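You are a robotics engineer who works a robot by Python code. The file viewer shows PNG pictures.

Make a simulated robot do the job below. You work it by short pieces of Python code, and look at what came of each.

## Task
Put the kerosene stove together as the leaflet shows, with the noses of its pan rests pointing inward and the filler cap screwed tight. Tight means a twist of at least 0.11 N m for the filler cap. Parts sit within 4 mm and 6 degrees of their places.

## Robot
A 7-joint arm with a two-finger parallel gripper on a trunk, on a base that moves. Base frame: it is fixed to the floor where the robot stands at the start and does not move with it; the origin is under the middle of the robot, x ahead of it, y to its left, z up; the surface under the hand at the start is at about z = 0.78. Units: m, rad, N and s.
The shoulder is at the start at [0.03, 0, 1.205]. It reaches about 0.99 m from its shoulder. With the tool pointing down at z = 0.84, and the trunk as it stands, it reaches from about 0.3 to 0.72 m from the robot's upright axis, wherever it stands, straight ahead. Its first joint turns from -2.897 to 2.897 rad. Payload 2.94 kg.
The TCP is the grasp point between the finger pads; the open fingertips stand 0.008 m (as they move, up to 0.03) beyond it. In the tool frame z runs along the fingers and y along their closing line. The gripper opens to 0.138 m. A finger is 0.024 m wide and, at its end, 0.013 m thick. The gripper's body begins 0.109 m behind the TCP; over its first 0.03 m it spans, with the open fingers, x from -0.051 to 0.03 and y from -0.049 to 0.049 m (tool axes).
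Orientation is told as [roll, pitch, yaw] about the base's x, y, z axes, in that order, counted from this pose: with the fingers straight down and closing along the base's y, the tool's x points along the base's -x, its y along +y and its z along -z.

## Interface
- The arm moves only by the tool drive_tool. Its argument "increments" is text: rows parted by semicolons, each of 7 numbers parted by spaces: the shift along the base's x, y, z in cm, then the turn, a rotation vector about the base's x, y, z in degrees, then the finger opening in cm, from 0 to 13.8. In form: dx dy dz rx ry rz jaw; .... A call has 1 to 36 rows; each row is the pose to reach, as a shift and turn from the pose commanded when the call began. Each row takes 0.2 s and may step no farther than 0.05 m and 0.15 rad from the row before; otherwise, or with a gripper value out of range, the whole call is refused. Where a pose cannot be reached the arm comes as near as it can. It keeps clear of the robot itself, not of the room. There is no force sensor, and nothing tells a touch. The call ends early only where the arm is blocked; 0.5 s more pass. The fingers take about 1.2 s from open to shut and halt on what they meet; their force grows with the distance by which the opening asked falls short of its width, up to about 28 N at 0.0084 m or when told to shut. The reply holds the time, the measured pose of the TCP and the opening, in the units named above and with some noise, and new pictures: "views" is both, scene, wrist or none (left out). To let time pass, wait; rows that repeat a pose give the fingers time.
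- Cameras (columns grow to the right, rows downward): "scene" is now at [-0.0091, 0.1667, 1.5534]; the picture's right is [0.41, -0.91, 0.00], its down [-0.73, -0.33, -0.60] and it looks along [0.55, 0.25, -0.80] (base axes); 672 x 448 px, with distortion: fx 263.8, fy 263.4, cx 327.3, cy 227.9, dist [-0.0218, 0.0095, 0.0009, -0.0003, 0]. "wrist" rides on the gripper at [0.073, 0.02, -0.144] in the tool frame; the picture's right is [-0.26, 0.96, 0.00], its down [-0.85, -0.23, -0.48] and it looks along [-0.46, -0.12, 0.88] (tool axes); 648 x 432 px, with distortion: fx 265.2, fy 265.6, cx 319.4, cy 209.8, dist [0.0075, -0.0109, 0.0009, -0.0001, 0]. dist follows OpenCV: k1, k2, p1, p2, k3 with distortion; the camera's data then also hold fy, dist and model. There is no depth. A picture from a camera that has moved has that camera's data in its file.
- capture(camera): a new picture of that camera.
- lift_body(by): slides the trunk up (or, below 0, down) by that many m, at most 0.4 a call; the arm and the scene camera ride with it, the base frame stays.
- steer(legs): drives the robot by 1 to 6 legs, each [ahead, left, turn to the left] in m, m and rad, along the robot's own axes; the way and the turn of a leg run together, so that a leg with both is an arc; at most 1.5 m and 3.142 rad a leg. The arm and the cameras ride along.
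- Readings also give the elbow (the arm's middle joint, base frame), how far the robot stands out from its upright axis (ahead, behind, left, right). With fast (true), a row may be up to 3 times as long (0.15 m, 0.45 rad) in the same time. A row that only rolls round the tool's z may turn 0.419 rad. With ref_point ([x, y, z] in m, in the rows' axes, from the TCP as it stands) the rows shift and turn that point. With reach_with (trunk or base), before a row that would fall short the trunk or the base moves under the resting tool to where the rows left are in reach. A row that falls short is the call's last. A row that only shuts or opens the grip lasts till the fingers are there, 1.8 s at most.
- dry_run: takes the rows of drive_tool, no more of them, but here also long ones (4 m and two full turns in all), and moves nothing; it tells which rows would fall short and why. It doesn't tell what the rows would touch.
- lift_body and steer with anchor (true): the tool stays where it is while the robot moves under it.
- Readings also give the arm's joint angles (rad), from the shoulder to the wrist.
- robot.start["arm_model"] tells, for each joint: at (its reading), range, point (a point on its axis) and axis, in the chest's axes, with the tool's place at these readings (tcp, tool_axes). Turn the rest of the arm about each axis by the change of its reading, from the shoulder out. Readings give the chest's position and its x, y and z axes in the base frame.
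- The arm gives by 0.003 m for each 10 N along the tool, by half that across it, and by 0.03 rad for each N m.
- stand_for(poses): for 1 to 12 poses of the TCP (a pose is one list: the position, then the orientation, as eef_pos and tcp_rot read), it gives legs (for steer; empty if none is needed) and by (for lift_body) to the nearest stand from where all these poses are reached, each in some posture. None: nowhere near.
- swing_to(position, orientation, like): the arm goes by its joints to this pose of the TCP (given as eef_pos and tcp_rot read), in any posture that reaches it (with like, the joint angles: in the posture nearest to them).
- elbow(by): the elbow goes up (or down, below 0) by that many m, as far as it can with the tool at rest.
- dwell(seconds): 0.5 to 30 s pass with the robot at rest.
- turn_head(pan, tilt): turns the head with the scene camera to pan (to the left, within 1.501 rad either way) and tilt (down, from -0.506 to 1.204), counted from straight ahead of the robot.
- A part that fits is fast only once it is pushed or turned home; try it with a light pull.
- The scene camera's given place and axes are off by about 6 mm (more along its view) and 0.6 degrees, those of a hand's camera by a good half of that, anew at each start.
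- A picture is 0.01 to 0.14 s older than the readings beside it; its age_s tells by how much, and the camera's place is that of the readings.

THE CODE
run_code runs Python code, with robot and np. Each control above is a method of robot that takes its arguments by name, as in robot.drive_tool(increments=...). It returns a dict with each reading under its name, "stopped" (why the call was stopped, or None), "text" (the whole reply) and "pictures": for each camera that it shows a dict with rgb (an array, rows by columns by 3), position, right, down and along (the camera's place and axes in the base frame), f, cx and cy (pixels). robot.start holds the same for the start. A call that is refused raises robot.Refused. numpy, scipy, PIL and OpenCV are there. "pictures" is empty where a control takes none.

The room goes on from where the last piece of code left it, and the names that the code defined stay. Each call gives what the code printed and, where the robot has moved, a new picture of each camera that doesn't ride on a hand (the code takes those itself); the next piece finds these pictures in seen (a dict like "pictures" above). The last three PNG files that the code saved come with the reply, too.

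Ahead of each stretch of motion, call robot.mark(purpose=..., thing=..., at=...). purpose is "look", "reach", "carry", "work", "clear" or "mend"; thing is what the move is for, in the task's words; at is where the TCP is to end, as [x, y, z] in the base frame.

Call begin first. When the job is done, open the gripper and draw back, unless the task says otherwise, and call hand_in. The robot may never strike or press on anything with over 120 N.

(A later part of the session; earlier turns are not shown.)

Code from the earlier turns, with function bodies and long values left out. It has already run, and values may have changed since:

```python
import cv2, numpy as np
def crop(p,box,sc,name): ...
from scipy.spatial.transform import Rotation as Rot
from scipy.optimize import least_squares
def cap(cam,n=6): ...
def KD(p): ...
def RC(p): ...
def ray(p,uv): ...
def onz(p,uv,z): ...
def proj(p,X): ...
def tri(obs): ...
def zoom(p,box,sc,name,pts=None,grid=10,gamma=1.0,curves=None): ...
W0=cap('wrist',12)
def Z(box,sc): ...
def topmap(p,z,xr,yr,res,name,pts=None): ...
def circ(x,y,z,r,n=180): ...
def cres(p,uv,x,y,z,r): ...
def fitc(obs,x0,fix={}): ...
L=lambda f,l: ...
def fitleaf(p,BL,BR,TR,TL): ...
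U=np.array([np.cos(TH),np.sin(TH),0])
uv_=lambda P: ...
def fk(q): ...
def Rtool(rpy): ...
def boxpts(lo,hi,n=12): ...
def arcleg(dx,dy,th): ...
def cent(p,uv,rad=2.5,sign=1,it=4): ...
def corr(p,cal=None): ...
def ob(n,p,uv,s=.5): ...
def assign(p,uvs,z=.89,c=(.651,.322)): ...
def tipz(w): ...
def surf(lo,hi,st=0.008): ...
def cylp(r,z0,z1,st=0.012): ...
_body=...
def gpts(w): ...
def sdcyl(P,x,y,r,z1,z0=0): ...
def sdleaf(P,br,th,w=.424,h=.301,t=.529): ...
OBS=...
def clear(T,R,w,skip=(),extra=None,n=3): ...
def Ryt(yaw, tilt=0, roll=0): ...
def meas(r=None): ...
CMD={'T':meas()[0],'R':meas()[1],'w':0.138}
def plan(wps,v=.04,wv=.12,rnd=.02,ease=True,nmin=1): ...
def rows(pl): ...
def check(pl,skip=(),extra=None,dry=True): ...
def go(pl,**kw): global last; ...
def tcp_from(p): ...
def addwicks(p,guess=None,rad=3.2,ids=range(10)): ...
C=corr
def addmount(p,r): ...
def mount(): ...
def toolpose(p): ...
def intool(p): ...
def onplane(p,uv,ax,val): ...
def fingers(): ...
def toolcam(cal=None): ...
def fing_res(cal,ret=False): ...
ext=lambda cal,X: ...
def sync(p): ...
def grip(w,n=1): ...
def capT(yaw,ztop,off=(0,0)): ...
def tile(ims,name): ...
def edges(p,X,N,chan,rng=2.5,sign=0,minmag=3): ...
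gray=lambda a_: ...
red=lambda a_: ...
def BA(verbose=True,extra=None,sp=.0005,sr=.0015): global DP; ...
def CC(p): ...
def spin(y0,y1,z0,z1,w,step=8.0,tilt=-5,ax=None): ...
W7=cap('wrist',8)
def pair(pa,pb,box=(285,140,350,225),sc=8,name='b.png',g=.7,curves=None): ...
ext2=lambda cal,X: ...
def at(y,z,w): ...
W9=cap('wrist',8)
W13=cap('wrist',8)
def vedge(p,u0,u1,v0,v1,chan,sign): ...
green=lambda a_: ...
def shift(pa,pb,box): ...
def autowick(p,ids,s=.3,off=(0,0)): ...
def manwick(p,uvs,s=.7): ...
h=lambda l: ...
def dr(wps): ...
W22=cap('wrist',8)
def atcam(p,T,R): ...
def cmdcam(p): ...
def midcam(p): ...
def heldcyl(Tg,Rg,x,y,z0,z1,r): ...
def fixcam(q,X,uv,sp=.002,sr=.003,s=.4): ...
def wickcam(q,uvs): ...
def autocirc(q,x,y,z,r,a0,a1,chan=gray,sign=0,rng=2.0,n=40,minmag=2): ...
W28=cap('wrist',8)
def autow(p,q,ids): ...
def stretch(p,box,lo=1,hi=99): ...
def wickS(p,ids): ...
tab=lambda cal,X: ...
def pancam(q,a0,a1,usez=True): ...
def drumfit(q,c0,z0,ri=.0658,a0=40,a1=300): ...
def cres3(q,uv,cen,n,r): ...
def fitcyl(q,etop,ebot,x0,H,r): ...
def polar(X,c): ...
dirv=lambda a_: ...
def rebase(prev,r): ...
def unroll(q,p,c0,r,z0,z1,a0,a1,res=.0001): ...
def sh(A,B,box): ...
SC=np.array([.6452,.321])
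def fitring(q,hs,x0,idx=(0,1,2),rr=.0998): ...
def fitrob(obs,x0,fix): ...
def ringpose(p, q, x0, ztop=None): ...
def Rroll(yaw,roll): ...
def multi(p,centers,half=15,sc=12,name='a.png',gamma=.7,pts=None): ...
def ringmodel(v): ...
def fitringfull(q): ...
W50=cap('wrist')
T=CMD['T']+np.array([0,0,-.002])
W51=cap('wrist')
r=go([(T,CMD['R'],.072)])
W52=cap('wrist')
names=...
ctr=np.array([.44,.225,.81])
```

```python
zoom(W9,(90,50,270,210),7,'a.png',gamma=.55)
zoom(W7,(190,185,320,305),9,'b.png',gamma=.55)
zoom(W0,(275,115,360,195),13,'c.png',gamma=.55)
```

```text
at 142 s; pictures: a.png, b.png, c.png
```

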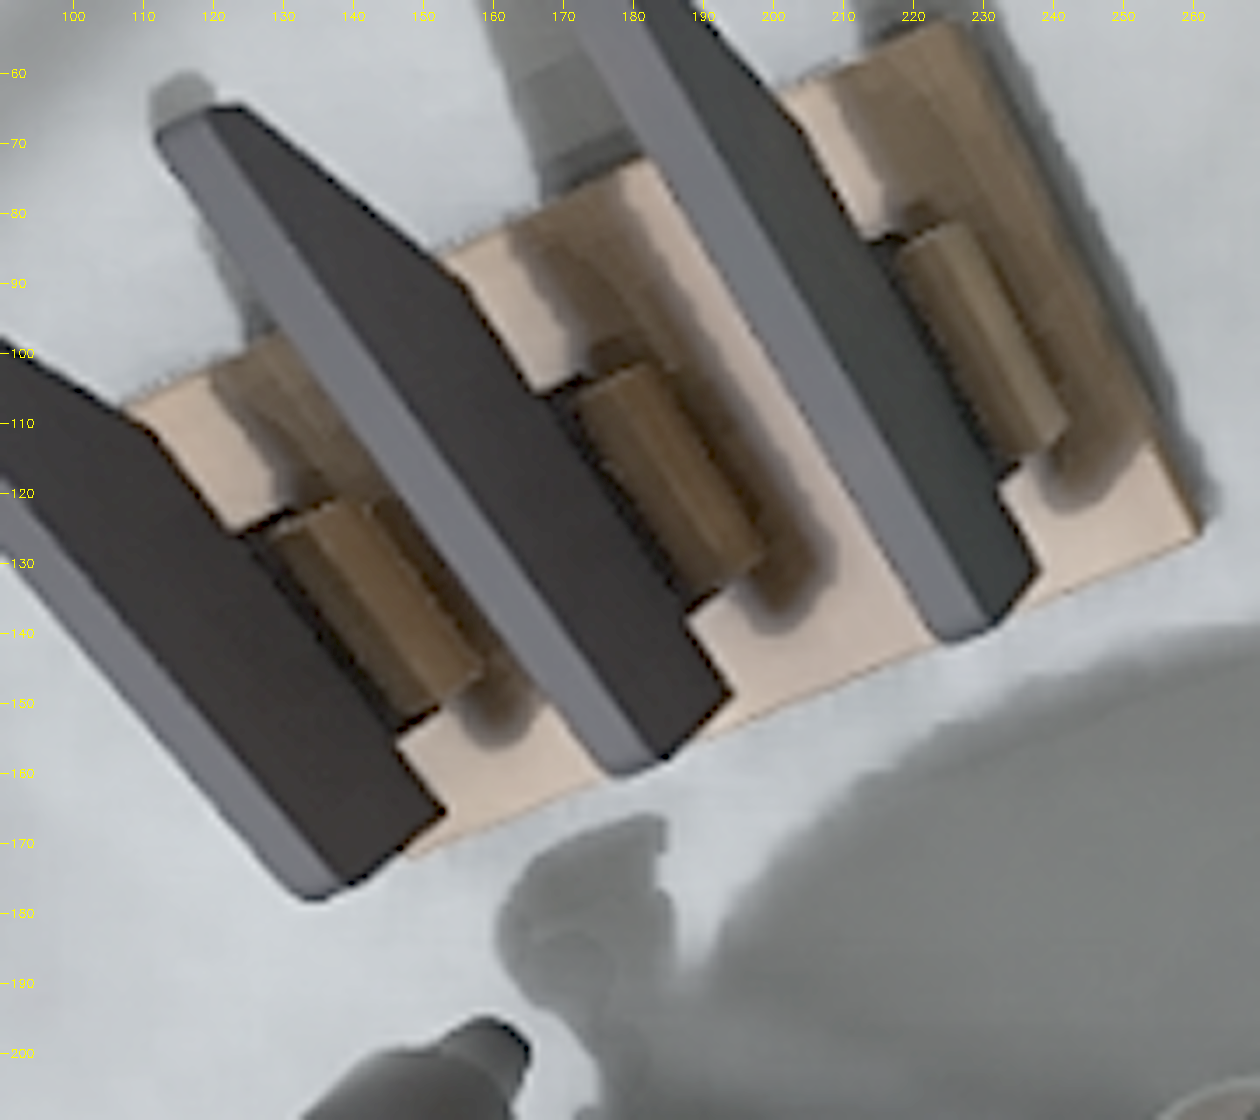

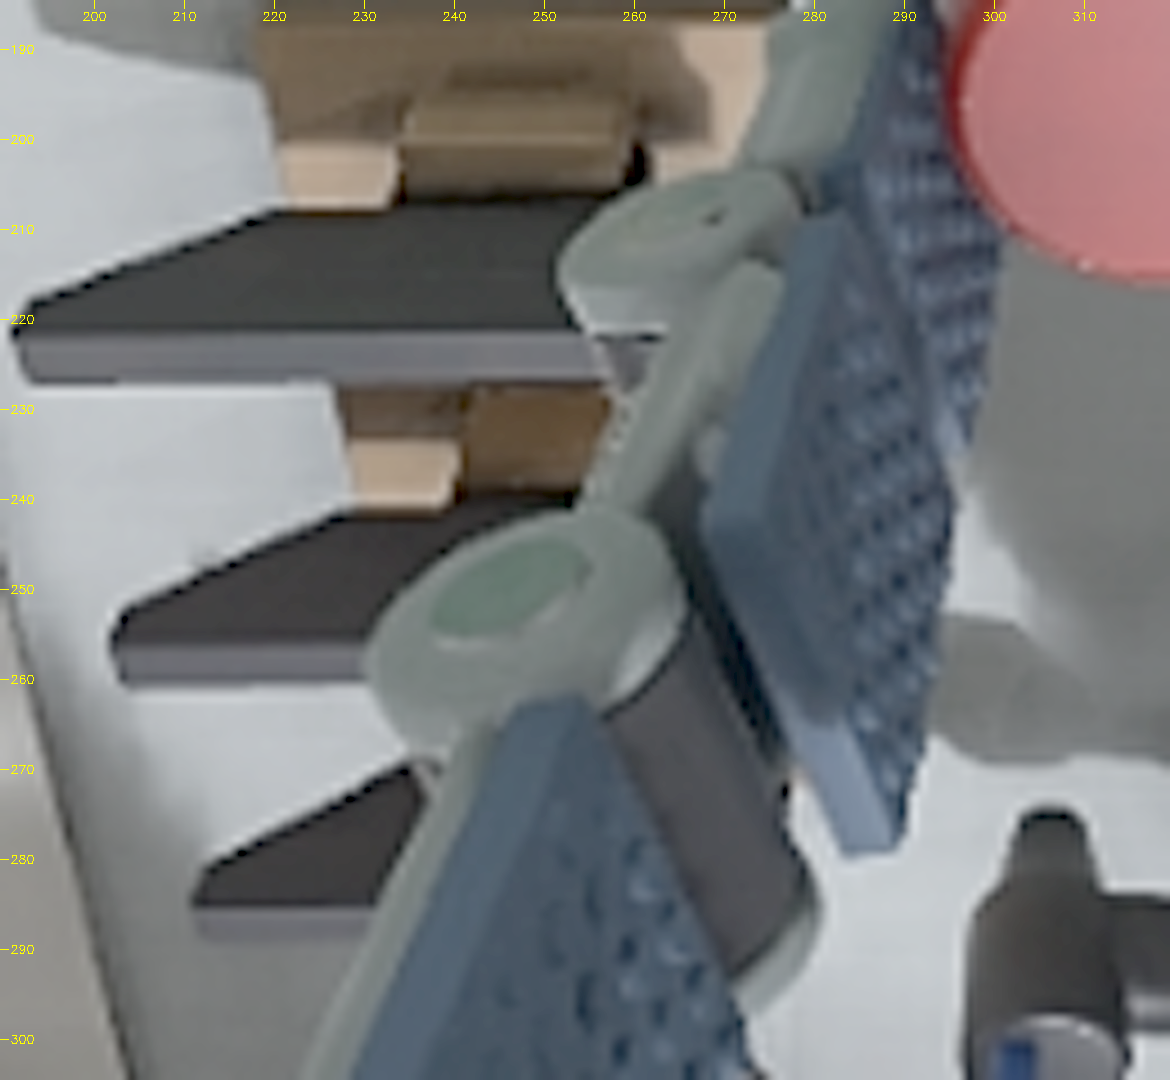

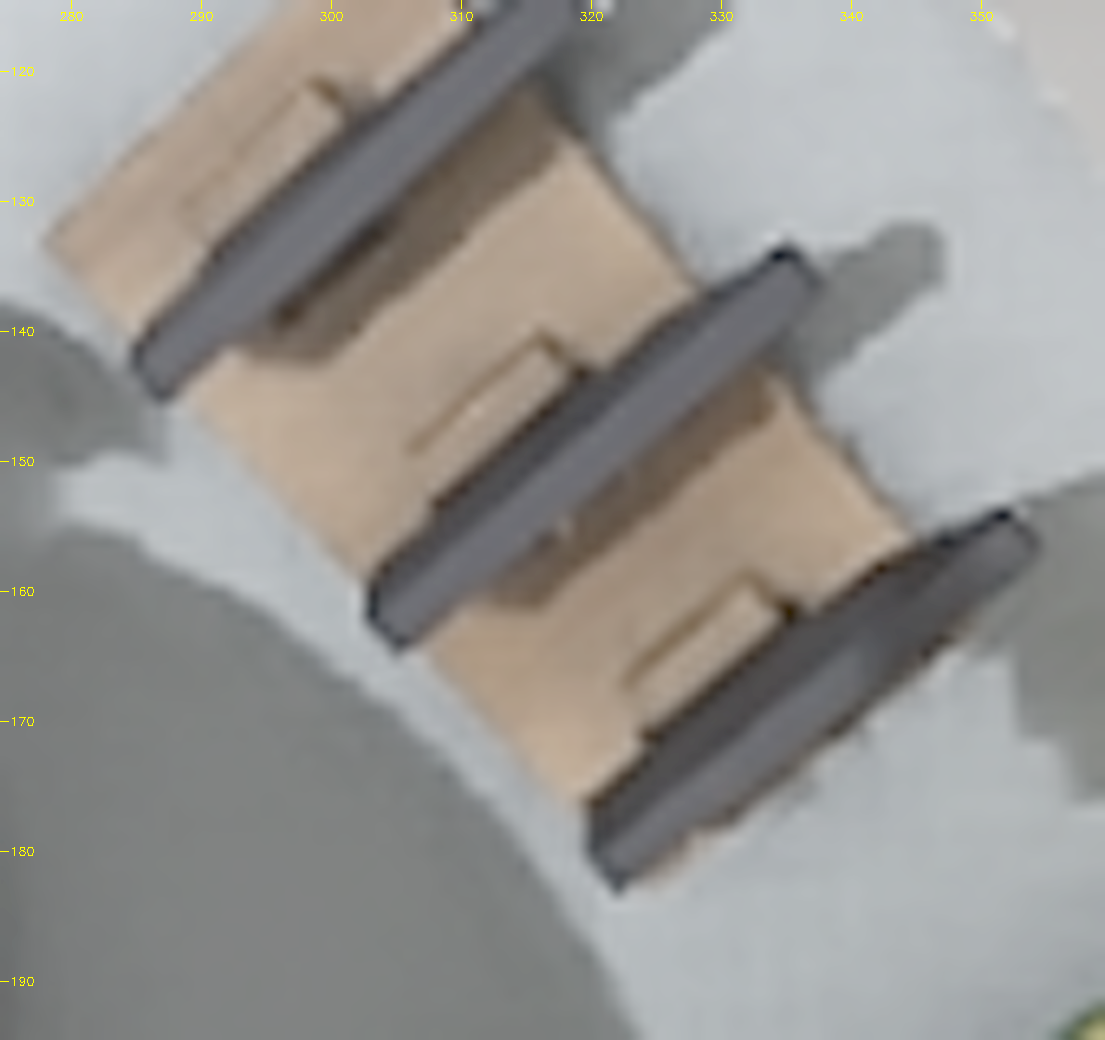

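```python
def ZZ(o,sc): return lambda x,y:(o[0]+(x+.5)/sc-.5,o[1]+(y+.5)/sc-.5)
# shape: s measured from the tab's middle toward the nose; z from the top edge
def restpts(sh):
    s0,s1,s2,ht,hn,hb,th=sh   # heel, nose, taper end, half tab, nose height, body height, thickness
    P={'nt':(s1,0),'nb':(s1,-hn),'te':(s2,-hb),'tf':(ht,-hb),'tr':(-ht,-hb),'hb':(s0,-hb),'ht':(s0,0)}
    return {(k,sg):np.array([a,sg*th/2,b]) for k,(a,b) in P.items() for sg in (1,-1)}
# local y = left of the nose direction = -U for nose along +V  => +U face is sg=-1
PU,MU=-1,1
OB={}
z=ZZ((90,50),7)
OB['W9']=[(1,'nt',MU,z(155,132)),(1,'nt',PU,z(205,107)),(1,'nb',PU,z(243,106)),(1,'te',PU,z(466,288)),(1,'tf',PU,z(536,393)),(1,'tr',PU,z(686,617)),(1,'hb',PU,z(733,692)),(1,'ht',PU,z(660,760)),(1,'ht',MU,z(612,777)),
(2,'te',PU,z(802,131)),(2,'tf',PU,z(864,240)),(2,'tr',PU,z(998,487)),(2,'hb',PU,z(1041,575)),(2,'ht',PU,z(992,626)),(2,'ht',MU,z(943,644)),
(0,'te',PU,z(150,425)),(0,'tf',PU,z(232,533)),(0,'tr',PU,z(397,738)),(0,'hb',PU,z(447,812)),(0,'ht',PU,z(347,886)),(0,'ht',MU,z(308,902))]
z=ZZ((120,130),8)
OB['W13']=[(2,'nt',MU,z(216,56)),(2,'te',PU,z(538,62)),(2,'tf',PU,z(657,135)),(2,'tr',PU,z(886,287)),(2,'hb',PU,z(964,340)),(2,'ht',PU,z(905,432)),(2,'ht',MU,z(880,464)),
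(1,'nt',MU,z(57,379)),(1,'nt',PU,z(78,346)),(1,'nb',PU,z(110,313)),(1,'te',PU,z(377,354)),(1,'tf',PU,z(487,415)),(1,'tr',PU,z(708,545)),(1,'hb',PU,z(782,591)),(1,'ht',PU,z(718,694)),(1,'ht',MU,z(692,723)),
(0,'te',PU,z(230,606)),(0,'tf',PU,z(340,661)),(0,'tr',PU,z(552,769)),(0,'hb',PU,z(623,812)),(0,'ht',PU,z(555,922)),(0,'ht',MU,z(530,951))]
z=ZZ((220,235),10)
OB['W22']=[(0,'hb',MU,z(400,84)),(0,'ht',MU,z(343,177)),(0,'ht',PU,z(341,222)),(0,'nt',PU,z(966,412)),(0,'nt',MU,z(978,368)),(0,'nb',MU,z(989,337)),(0,'te',MU,z(835,205)),
(1,'hb',MU,z(315,400)),(1,'ht',MU,z(256,510)),(1,'ht',PU,z(252,548)),(1,'nt',PU,z(853,730)),(1,'nt',MU,z(868,690)),(1,'nb',MU,z(877,657)),(1,'te',MU,z(736,515)),
(2,'hb',MU,z(243,688)),(2,'ht',MU,z(185,815)),(2,'ht',PU,z(175,855)),(2,'nb',MU,z(774,945)),(2,'nt',MU,z(765,985)),(2,'te',MU,z(635,795))]
z=ZZ((190,185),9)
OB['W7']=[(2,'nt',PU,z(12,333)),(2,'nt',MU,z(28,383)),(2,'nb',PU,z(27,303)),(2,'te',PU,z(272,211)),(2,'tf',PU,z(396,206)),(1,'nt',PU,z(110,645)),(1,'nt',MU,z(122,687)),(1,'nb',PU,z(121,611)),(1,'te',PU,z(342,512)),(1,'tf',PU,z(453,507)),(0,'nt',PU,z(190,907)),(0,'nt',MU,z(200,940)),(0,'nb',PU,z(205,872)),(0,'te',PU,z(408,764))]
z=ZZ((275,115),13)
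OB['W0']=[(1,'ht',MU,z(372,615)),(1,'ht',PU,z(400,652)),(1,'nt',MU,z(790,252)),(1,'nt',PU,z(822,288)),(0,'ht',MU,z(135,365)),(0,'ht',PU,z(163,402)),(2,'ht',MU,z(592,858)),(2,'ht',PU,z(620,892)),(2,'nt',MU,z(1012,515)),(2,'nt',PU,z(1041,547))]
def restw(pose,loc):  # pose: x,y,ztop,azimuth(rad),roll,pitch
    Rr=Rot.from_euler('z',pose[3]).as_matrix()@Rot.from_euler('x',pose[4] if len(pose)>4 else 0).as_matrix()@Rot.from_euler('y',pose[5] if len(pose)>5 else 0).as_matrix()
    return np.array(pose[:3])+np.atleast_2d(loc)@Rr.T
cams={k:CC(globals()[k]) for k in OB}; keys=list(OB)
def fres(x,ret=False):
    sh=x[:7]; zt=x[7]; Pp=restpts(sh); out=[]; pri=[]
    for j,k in enumerate(keys):
        d=x[20+6*j:26+6*j]; qq=corr(cams[k],{'w':d,'s':d}); pri.append(np.r_[d[:3]/.0015,d[3:]/.004])
        X=np.array([restw([x[8+4*i],x[9+4*i],zt,x[10+4*i],x[11+4*i]],Pp[(n,sg)])[0] for i,n,sg,_ in OB[k]])
        e=proj(qq,X)-np.array([o[3] for o in OB[k]]); out.append(e.ravel()/.4)
        if ret: print(k,np.abs(e).max().round(2),(d*1000).round(1))
    return np.concatenate(out+pri+[x[[11,15,19]]/.05])
x0=np.r_[-.025,.05,.025,.014,.006,.025,.006,.83,.40,.21,1.97,0,.44,.225,1.97,0,.485,.24,1.97,0,np.zeros(6*len(keys))]
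rr=least_squares(fres,x0,x_scale=1e-3,loss='soft_l1'); fres(rr.x,True)
SH=rr.x[:7]; print('shape',SH.round(4),'ztop',rr.x[7].round(4))
RP=[np.array([rr.x[8+4*i],rr.x[9+4*i],rr.x[7],rr.x[10+4*i],rr.x[11+4*i]]) for i in range(3)]
for p_ in RP: print(p_[:3].round(4),np.degrees(p_[3:]).round(1),uv_(p_))
```

```text
W9 1.43 [ 0.3  1.   0.1 -2.   0.1  1.4]
W13 0.95 [ 0.8  0.2 -0.5  0.2 -1.2  3.2]
W22 0.9 [ 1.   0.3  0.6 -0.5  0.9 -3.8]
W7 0.89 [-0.4  0.   2.2 -1.7 -2.   3.8]
W0 0.46 [ 0.   0.3 -0.5  0.3  1.  -1.9]
shape [-0.0228  0.0454  0.0259  0.0135  0.0055  0.0225  0.0057] ztop 0.823
[0.4005 0.2058 0.823 ] [115.7   0.3] (0.449, 0.036)
[0.4381 0.2237 0.823 ] [ 1.155e+02 -1.000e-01] (0.49, 0.038)
[0.4757 0.2416 0.823 ] [115.5  -0.3] (0.532, 0.04)
at 142 s; pictures: none, as the robot has not moved
```

```python
def grasp(i,s,flip,tilt,dz=.012):
    p_=RP[i]; az=np.degrees(p_[3]); R=Ryt(az-180 if flip else az,tilt)
    tip=np.r_[p_[:2]+s*dirv(az),p_[2]-.017]   # where the fingertips' middle ends
    return tip-R[:,2]*.029,R
for i in range(3):
    for flip in (0,1):
        res=[]
        for s in (-.01,-.005,0,.005,.01,.015,.02):
            for tilt in (-15,-10,-5,0,5,10,15):
                T,R=grasp(i,s,flip,tilt); c=[clear(T+np.array([0,0,dz]),R,.03,skip=('table',),n=2) for dz in (0,.04,.08,.12,.16)]
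                m=min(x[0] for x in c); res.append((m[0],s,tilt,m[1:]))
        res.sort(reverse=True); print(i,flip,res[:4],[r_ for r_ in res if r_[2]==0][:2])
```

```text
0 0 [(0.0083, 0.005, 5, ('cam', 'filter')), (0.0072, -0.01, 10, ('body', 'leaf')), (0.0064, 0.02, 0, ('cam', 'filter')), (0.0038, 0.01, 5, ('body', 'leaf'))] [(0.0064, 0.02, 0, ('cam', 'filter')), (0.0015, 0.015, 0, ('cam', 'filter'))]
0 1 [(0.0077, -0.01, 5, ('body', 'filter')), (0.0064, 0.01, 10, ('cam', 'leaf')), (0.0054, 0.005, 10, ('wrist', 'filter')), (0.0039, -0.005, 5, ('cam', 'leaf'))] [(-0.008, -0.01, 0, ('cam', 'leaf')), (-0.0111, -0.005, 0, ('cam', 'leaf'))]
1 0 [(0.0132, 0, 5, ('cam', 'filter')), (0.0114, 0.015, 0, ('cam', 'filter')), (0.0108, 0.02, 0, ('body', 'leaf')), (0.0089, 0.005, 5, ('body', 'leaf'))] [(0.0114, 0.015, 0, ('cam', 'filter')), (0.0108, 0.02, 0, ('body', 'leaf'))]
1 1 [(0.0217, 0.02, 10, ('cam', 'leaf')), (0.0217, 0.005, 5, ('cam', 'leaf')), (0.0217, -0.01, 0, ('cam', 'leaf')), (0.0204, 0.01, 5, ('cam', 'leaf'))] [(0.0217, -0.01, 0, ('cam', 'leaf')), (0.0204, -0.005, 0, ('cam', 'leaf'))]
2 0 [(0.0217, 0.01, 0, ('body', 'leaf')), (0.0204, -0.01, 5, ('cam', 'filter')), (0.0198, -0.005, 5, ('body', 'leaf')), (0.0189, 0.005, 0, ('cam', 'filter'))] [(0.0217, 0.01, 0, ('body', 'leaf')), (0.0189, 0.005, 0, ('cam', 'filter'))]
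2 1 [(0.0373, 0.02, 5, ('fing', 'tank')), (0.0372, 0.015, 5, ('fing', 'tank')), (0.0372, 0.015, 0, ('body', 'leaf')), (0.0372, 0.01, 5, ('fing', 'tank'))] [(0.0372, 0.015, 0, ('body', 'leaf')), (0.0372, 0.01, 0, ('fing', 'tank'))]
at 142 s; pictures: none, as the robot has not moved
```

```python
for k,p_ in _body.items(): print(k,p_.min(0).round(3),p_.max(0).round(3),len(p_))
S52=cap('scene'); qs=C(S52)
T,R=meas()
zoom(S52,(480,110,620,250),8,'a.png',gamma=.7)
zoom(S52,(480,110,620,250),8,'b.png',gamma=.7,curves=[proj(qs,T+_body[k]@R.T) for k in ('cam',)])
```

```text
body [-0.051 -0.047 -0.168] [ 0.03   0.047 -0.109] 634
cam [ 0.03   0.003 -0.174] [ 0.1    0.04  -0.135] 104
wrist [-0.046 -0.046 -0.32 ] [ 0.046  0.046 -0.174] 280
at 142 s; pictures: a.png, b.png
```

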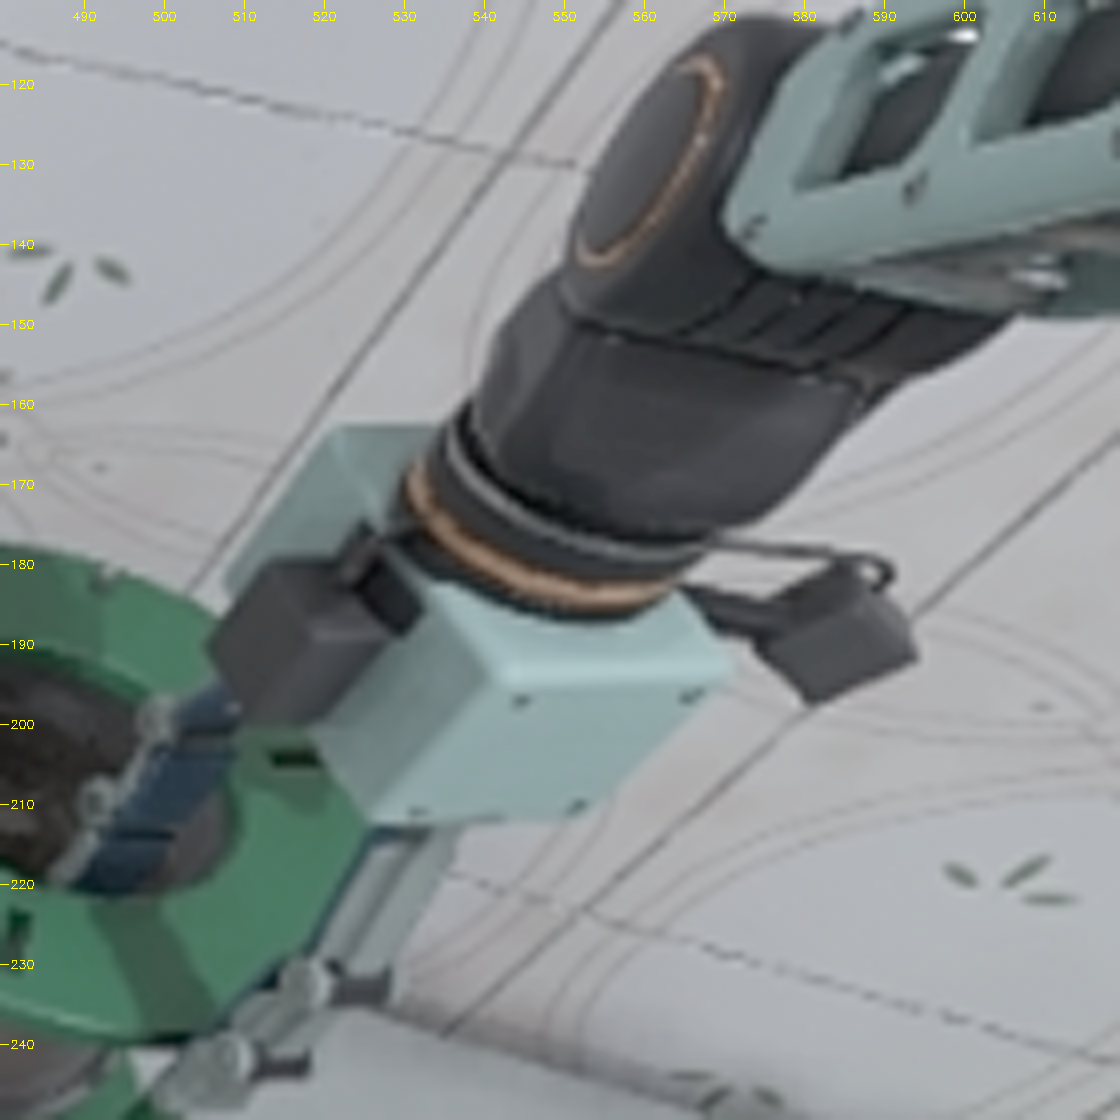

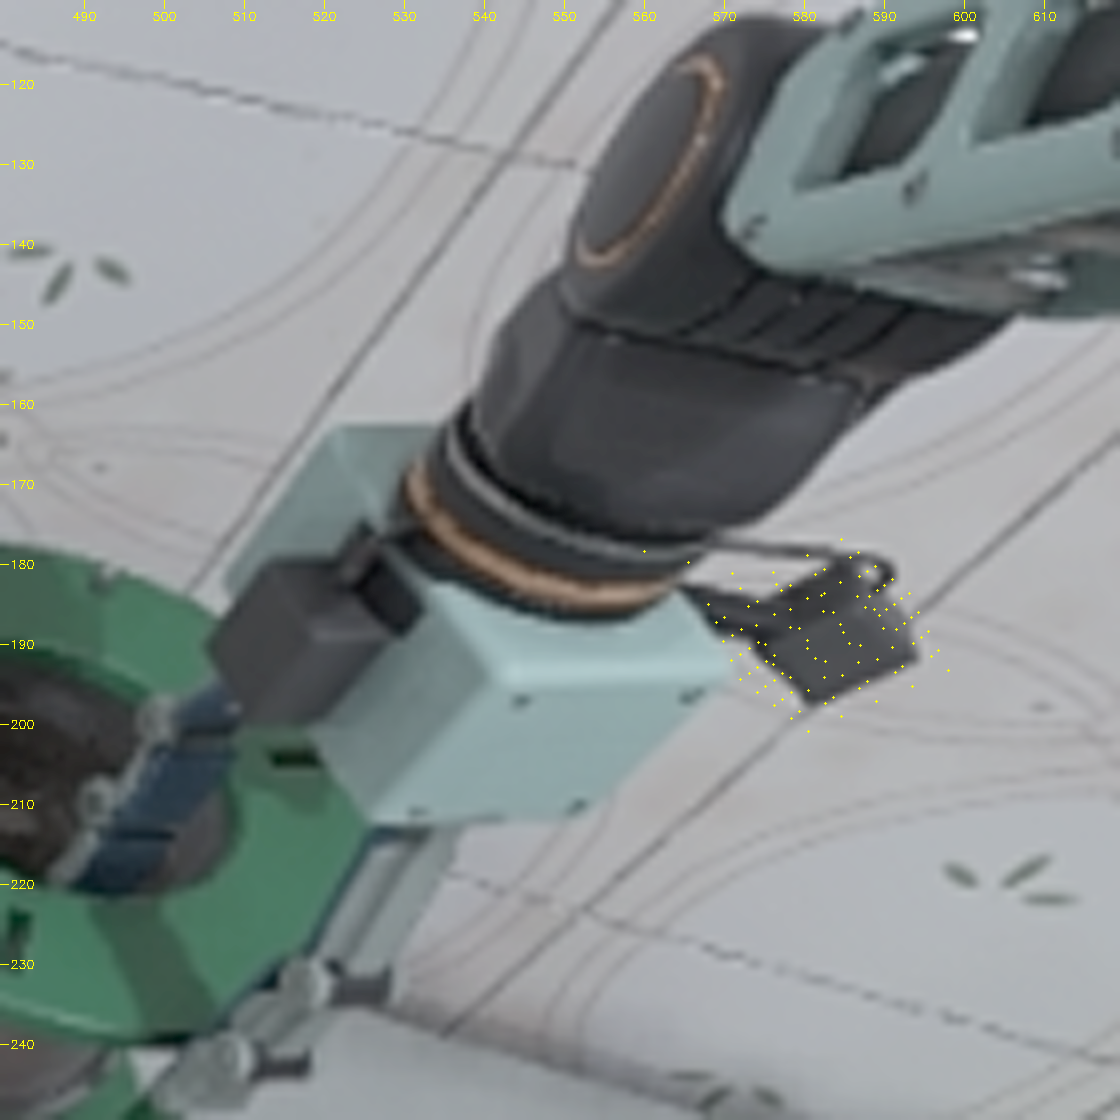

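```python
def cc_(x,y,r,z,n=120): a=np.linspace(0,2*np.pi,n); return np.c_[x+r*np.cos(a),y+r*np.sin(a),np.full(n,z)]
def vis(qq,X): d=(X-qq['position'])@qq['along']; X=X[d>.03]; uv=proj(qq,X); return uv[(uv[:,0]>-50)&(uv[:,0]<700)&(uv[:,1]>-50)&(uv[:,1]<480)]
th=.39; br=np.array([.248,.233,.78]); eu=np.array([np.cos(th),np.sin(th),0]); ev=np.array([-np.sin(th),np.cos(th),0]); up=eu*np.sin(.529)+np.array([0,0,np.cos(.529)])
edge=np.r_[[br+up*t for t in np.linspace(0,.301,40)],[br+up*.301+ev*t for t in np.linspace(0,.2,30)],[br+up*.301-np.array([0,0,t]) for t in np.linspace(0,.26,30)]]
q52=midcam(W52)
for n,qq,f in (('a.png',q52,W52),('b.png',CC(W13),W13),('c.png',CC(W0),W0)):
    zoom(f,(0,0,648,432),2,n,grid=50,gamma=.8,curves=[vis(qq,cc_(.461,.010,.117,z_)) for z_ in (.78,1.045)]+[vis(qq,edge)])
```

```text
at 142 s; pictures: a.png, b.png, c.png
```

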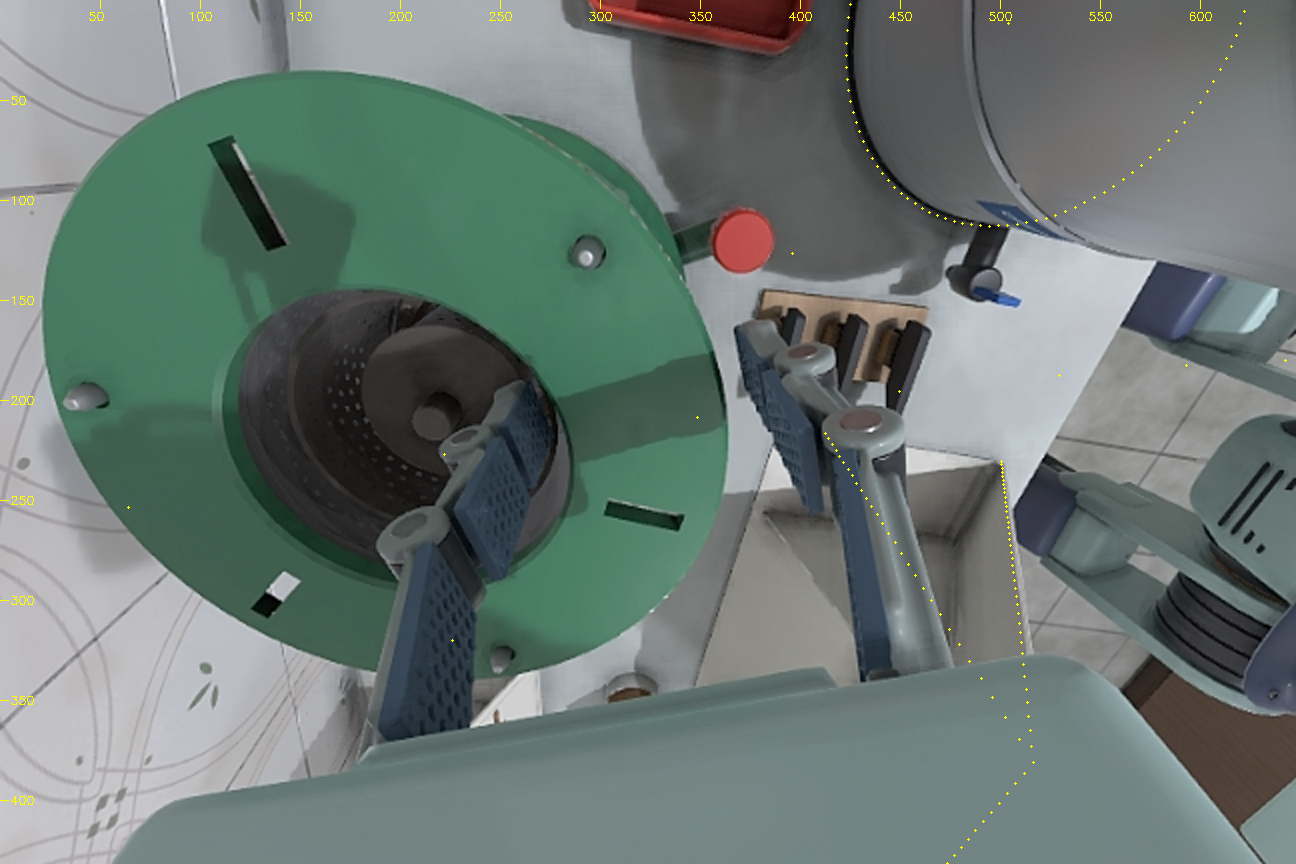

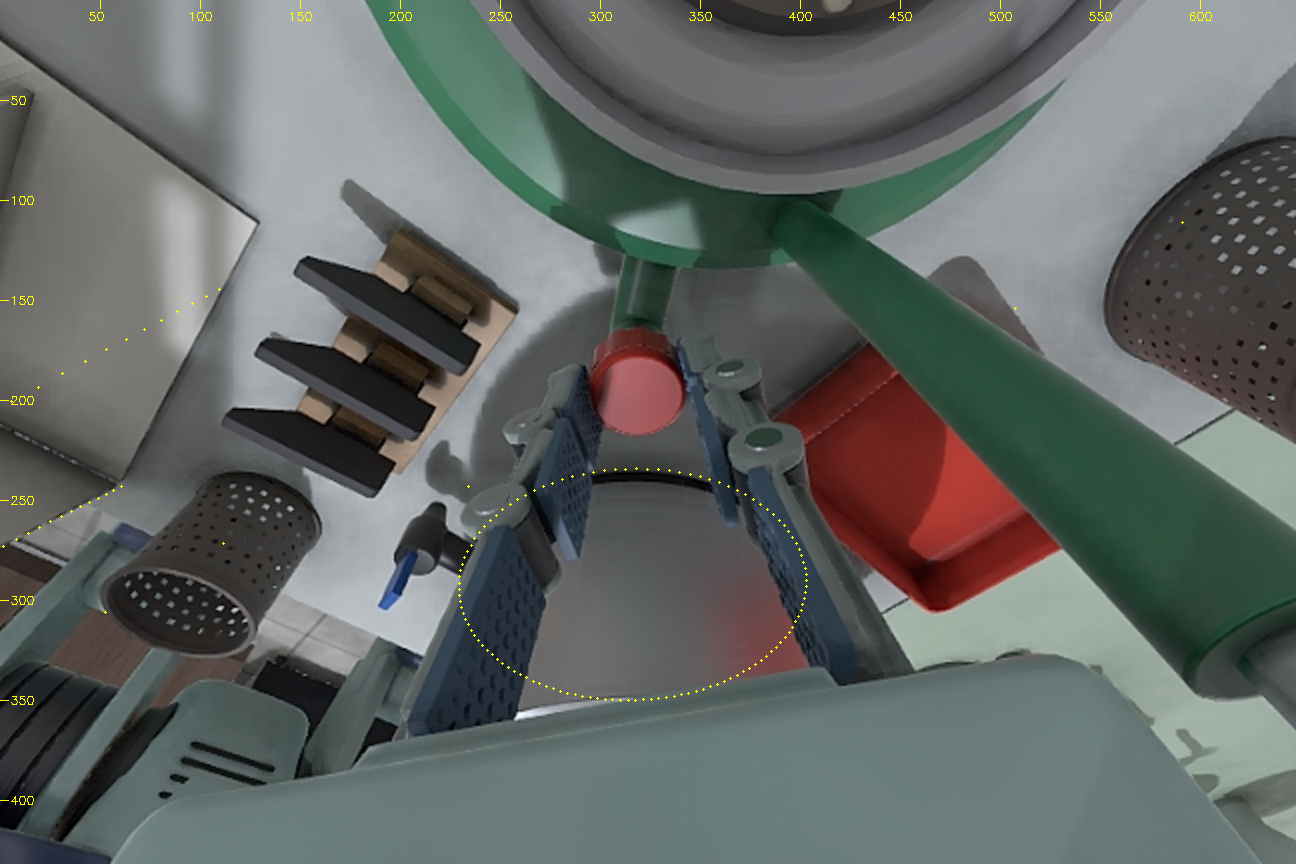

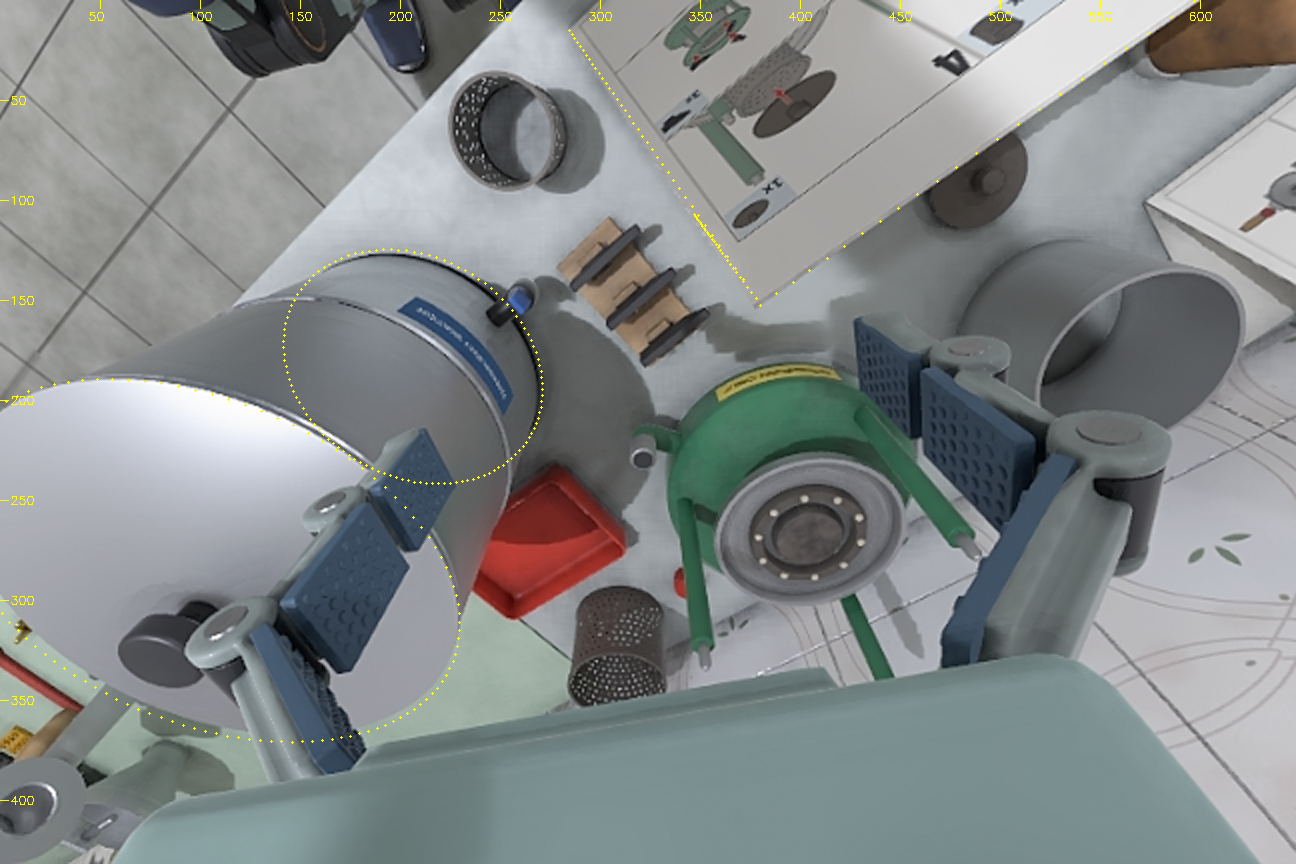

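```python
OBS['ring']=lambda P:sdcyl(P,*SC,.116,1.002,.985)
def restcloud(sh=None):
    s0,s1,s2,ht,hn,hb,th=SH; pts=[]
    for a in np.linspace(s0,s1,12):
        lo=-hb if a<=s2 else -hb+(a-s2)/(s1-s2)*(hb-hn)
        for b in np.linspace(0,lo,3): pts+= [[a,th/2,b],[a,-th/2,b]]
    for a in (-ht,0,ht): pts+=[[a,th/2,-hb-.015],[a,-th/2,-hb-.015]]
    return np.array(pts)
def sdrest(P,p_):
    Rr=Rot.from_euler('z',p_[3]).as_matrix(); l=(P-p_[:3])@Rr
    d=np.abs(l-[(SH[0]+SH[1])/2,0,-.02])-[(SH[1]-SH[0])/2,.003,.02]; return np.linalg.norm(np.maximum(d,0),axis=1)+np.minimum(d.max(1),0)
for i in range(3): OBS['rest%d'%i]=(lambda P,i=i:sdrest(P,RP[i]))
Tg,Rg=grasp(2,.005,0,0); print(Tg)
T0=CMD['T'].copy()
wps=[(T0+[0,0,.04],None,None,.025),(T0+np.r_[-.045*U[:2],.045],Ryt(128),.05),(np.r_[Tg[:2]+.005*U[:2],1.01],Rg,.03),(Tg+[0,0,.04],Rg,.03),(Tg,Rg,.03,.02)]
pl=plan(wps)
check(pl[4:],skip=('table',),dry=False); check(pl,skip=('table','ring','outerP','innerP','drumP'))
for T,R,w in pl: print(T.round(3),round(w,3),clear(T,R,w,skip=('table',),n=1))
```

```text
[0.47355698 0.24610888 0.83499169]
rows 8 clear [((0.0061, 7), ('fing', 'rest1')), ((0.0107, 6), ('tip', 'rest1')), ((0.012, 6), ('tip', 'rest2')), ((0.0134, 7), ('fing', 'rest2')), ((0.0135, 0), ('tip', 'ring'))]
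rows 12 clear [((0.0061, 11), ('fing', 'rest1')), ((0.0107, 10), ('tip', 'rest1')), ((0.012, 10), ('tip', 'rest2')), ((0.0134, 11), ('fing', 'rest2')), ((0.0189, 9), ('cam', 'filter'))]
every row is in reach
[0.583 0.258 1.028] 0.072 [(-0.0018, 'tip', 'ring')]
[0.58  0.257 1.048] 0.07 [(0.0185, 'tip', 'ring')]
[0.562 0.25  1.059] 0.061 [(0.0279, 'tip', 'ring')]
[0.533 0.244 1.052] 0.048 [(0.0207, 'tip', 'ring')]
[0.503 0.245 1.03 ] 0.038 [(0.0135, 'tip', 'ring')]
[0.482 0.247 1.001] 0.031 [(0.0232, 'fing', 'ring')]
[0.477 0.247 0.964] 0.03 [(0.0287, 'fing', 'ring')]
[0.475 0.247 0.924] 0.03 [(0.0269, 'fing', 'ring')]
[0.474 0.246 0.888] 0.03 [(0.0194, 'cam', 'filter')]
[0.474 0.246 0.862] 0.03 [(0.0139, 'tip', 'rest1')]
[0.474 0.246 0.843] 0.03 [(0.0107, 'tip', 'rest1')]
[0.474 0.246 0.835] 0.03 [(0.0061, 'fing', 'rest1')]
at 142 s; pictures: scene
```

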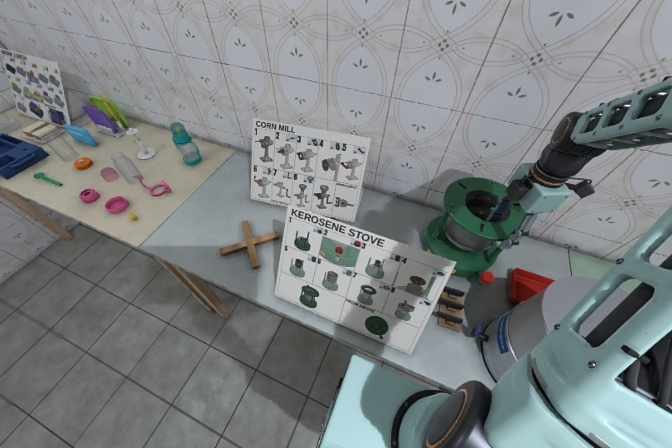

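```python
wps=[(T0+[0,0,.042],None,None,.025),(T0+np.r_[-.065*U[:2],.047],Ryt(126),.045),(np.r_[Tg[:2]+.003*U[:2],1.015],Rg,.024),(Tg+[0,0,.04],Rg,.024),(Tg,Rg,.024,.02)]
pl=plan(wps); check(pl[2:],skip=('table',),dry=False)
robot.mark(purpose='reach',thing='pan rest',at=Tg.tolist())
go(pl)
W53=cap('wrist'); q53=midcam(W53)
def outline(p_,sg,tab=.0145):
    s0,s1,s2,ht,hn,hb,th=SH
    c=np.array([(s0,0),(s1,0),(s1,-hn),(s2,-hb),(ht,-hb),(ht,-hb-tab),(-ht,-hb-tab),(-ht,-hb),(s0,-hb),(s0,0)])
    pts=np.concatenate([np.linspace(a,b,max(2,int(np.linalg.norm(a-b)/.003))) for a,b in zip(c[:-1],c[1:])])
    return restw(p_,np.c_[pts[:,0],np.full(len(pts),sg*th/2),pts[:,1]])
zoom(W53,(0,0,648,432),2,'a.png',grid=50)
zoom(W53,(250,110,440,290),6,'b.png',gamma=.6,curves=[proj(q53,outline(RP[i],sg)) for i in (1,2) for sg in (1,-1)])
```

```text
rows 10 clear [((0.0068, 9), ('fing', 'rest1')), ((0.009, 8), ('tip', 'rest2')), ((0.011, 9), ('fing', 'rest2')), ((0.0137, 8), ('tip', 'rest1')), ((0.0189, 7), ('cam', 'filter'))]
t 145.3 pos [0.4734 0.2455 0.8326] err mm [-0.2 -0.6 -2.4] rot err [ 0.18  0.02 -0.01] w 0.0241 q [0.22, 0.784, 0.101, 2.089, -0.246, 0.281, -1.538] elbow [0.355, 0.1934, 1.4346] trunk 1.2031
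at 145 s; pictures: scene, a.png, b.png
```

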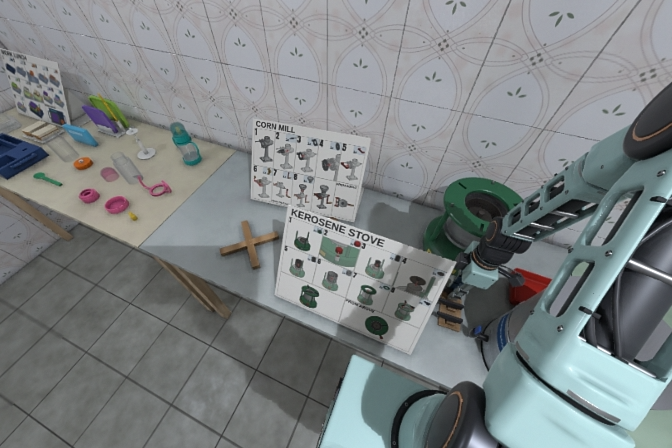

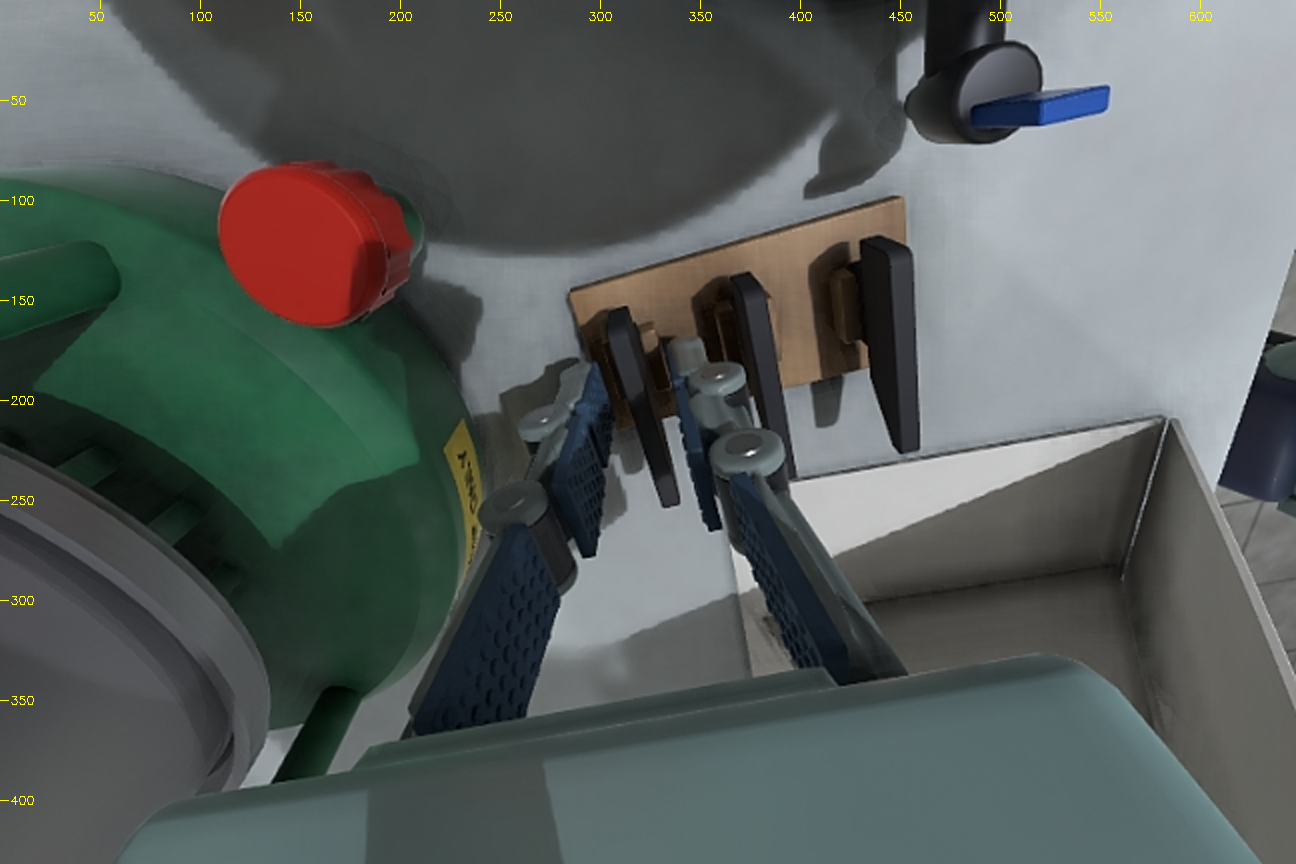

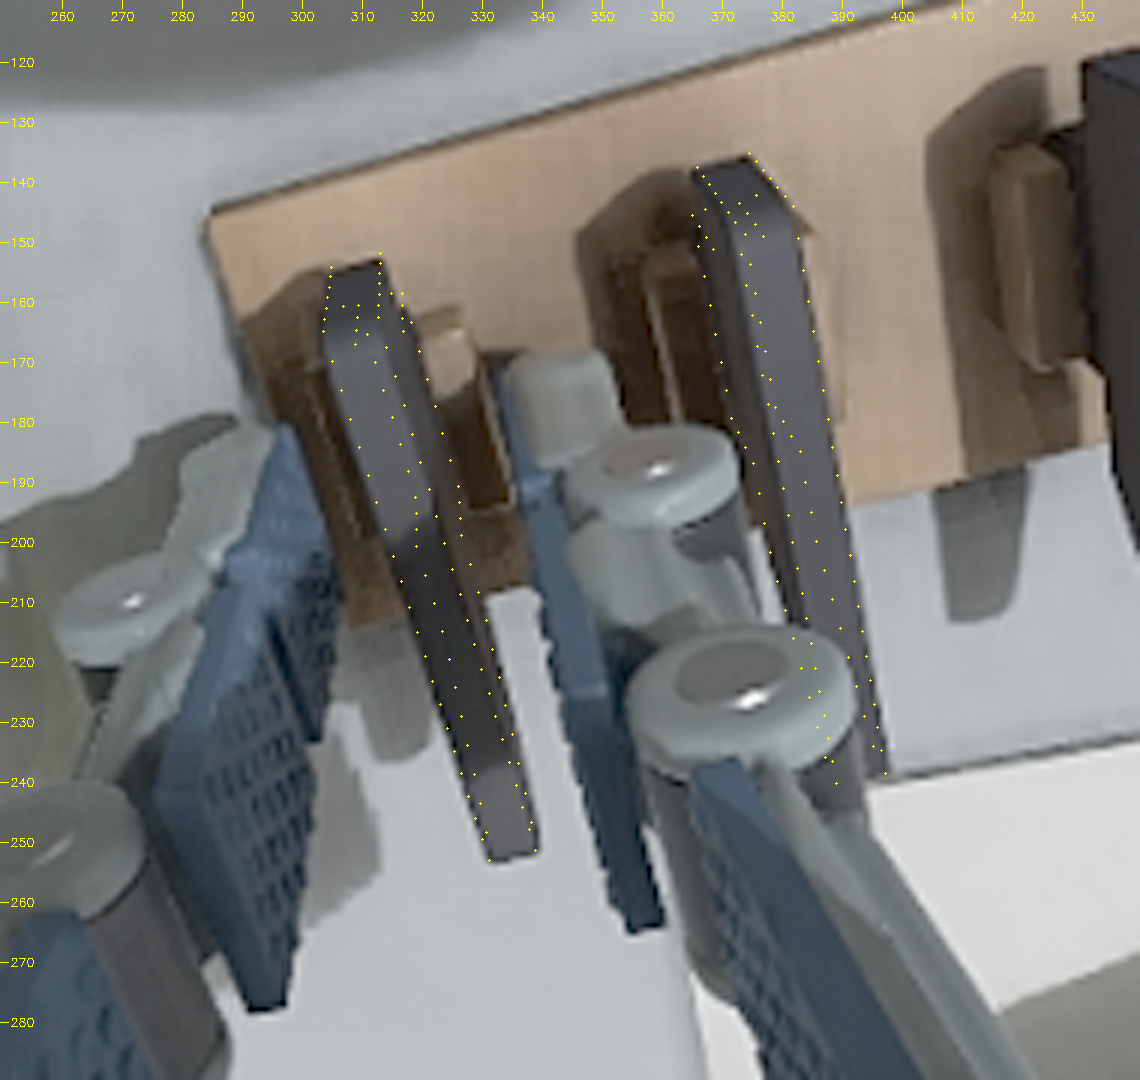

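```python
go([(CMD['T']+[0,0,.001],CMD['R'],0.0)])
W54=cap('wrist'); q54=midcam(W54)
zoom(W54,(270,130,380,290),7,'a.png',gamma=.6)
zoom(W54,(270,130,380,290),7,'b.png',gamma=.6,curves=[proj(q54,outline(RP[i],sg)) for i in (1,2) for sg in (1,-1)])
print(shift(W53,W54,(400,95,470,230)))
```

```text
t 145.8 pos [0.4729 0.2463 0.8359] err mm [-0.7  0.2 -0.1] rot err [ 0.13  0.13 -0.  ] w 0.0071 q [0.22, 0.78, 0.101, 2.087, -0.246, 0.284, -1.538] elbow [0.3549, 0.1955, 1.4318] trunk 1.2031
(array([-0.42, -0.98]), 0.994)
at 146 s; pictures: scene, a.png, b.png
```

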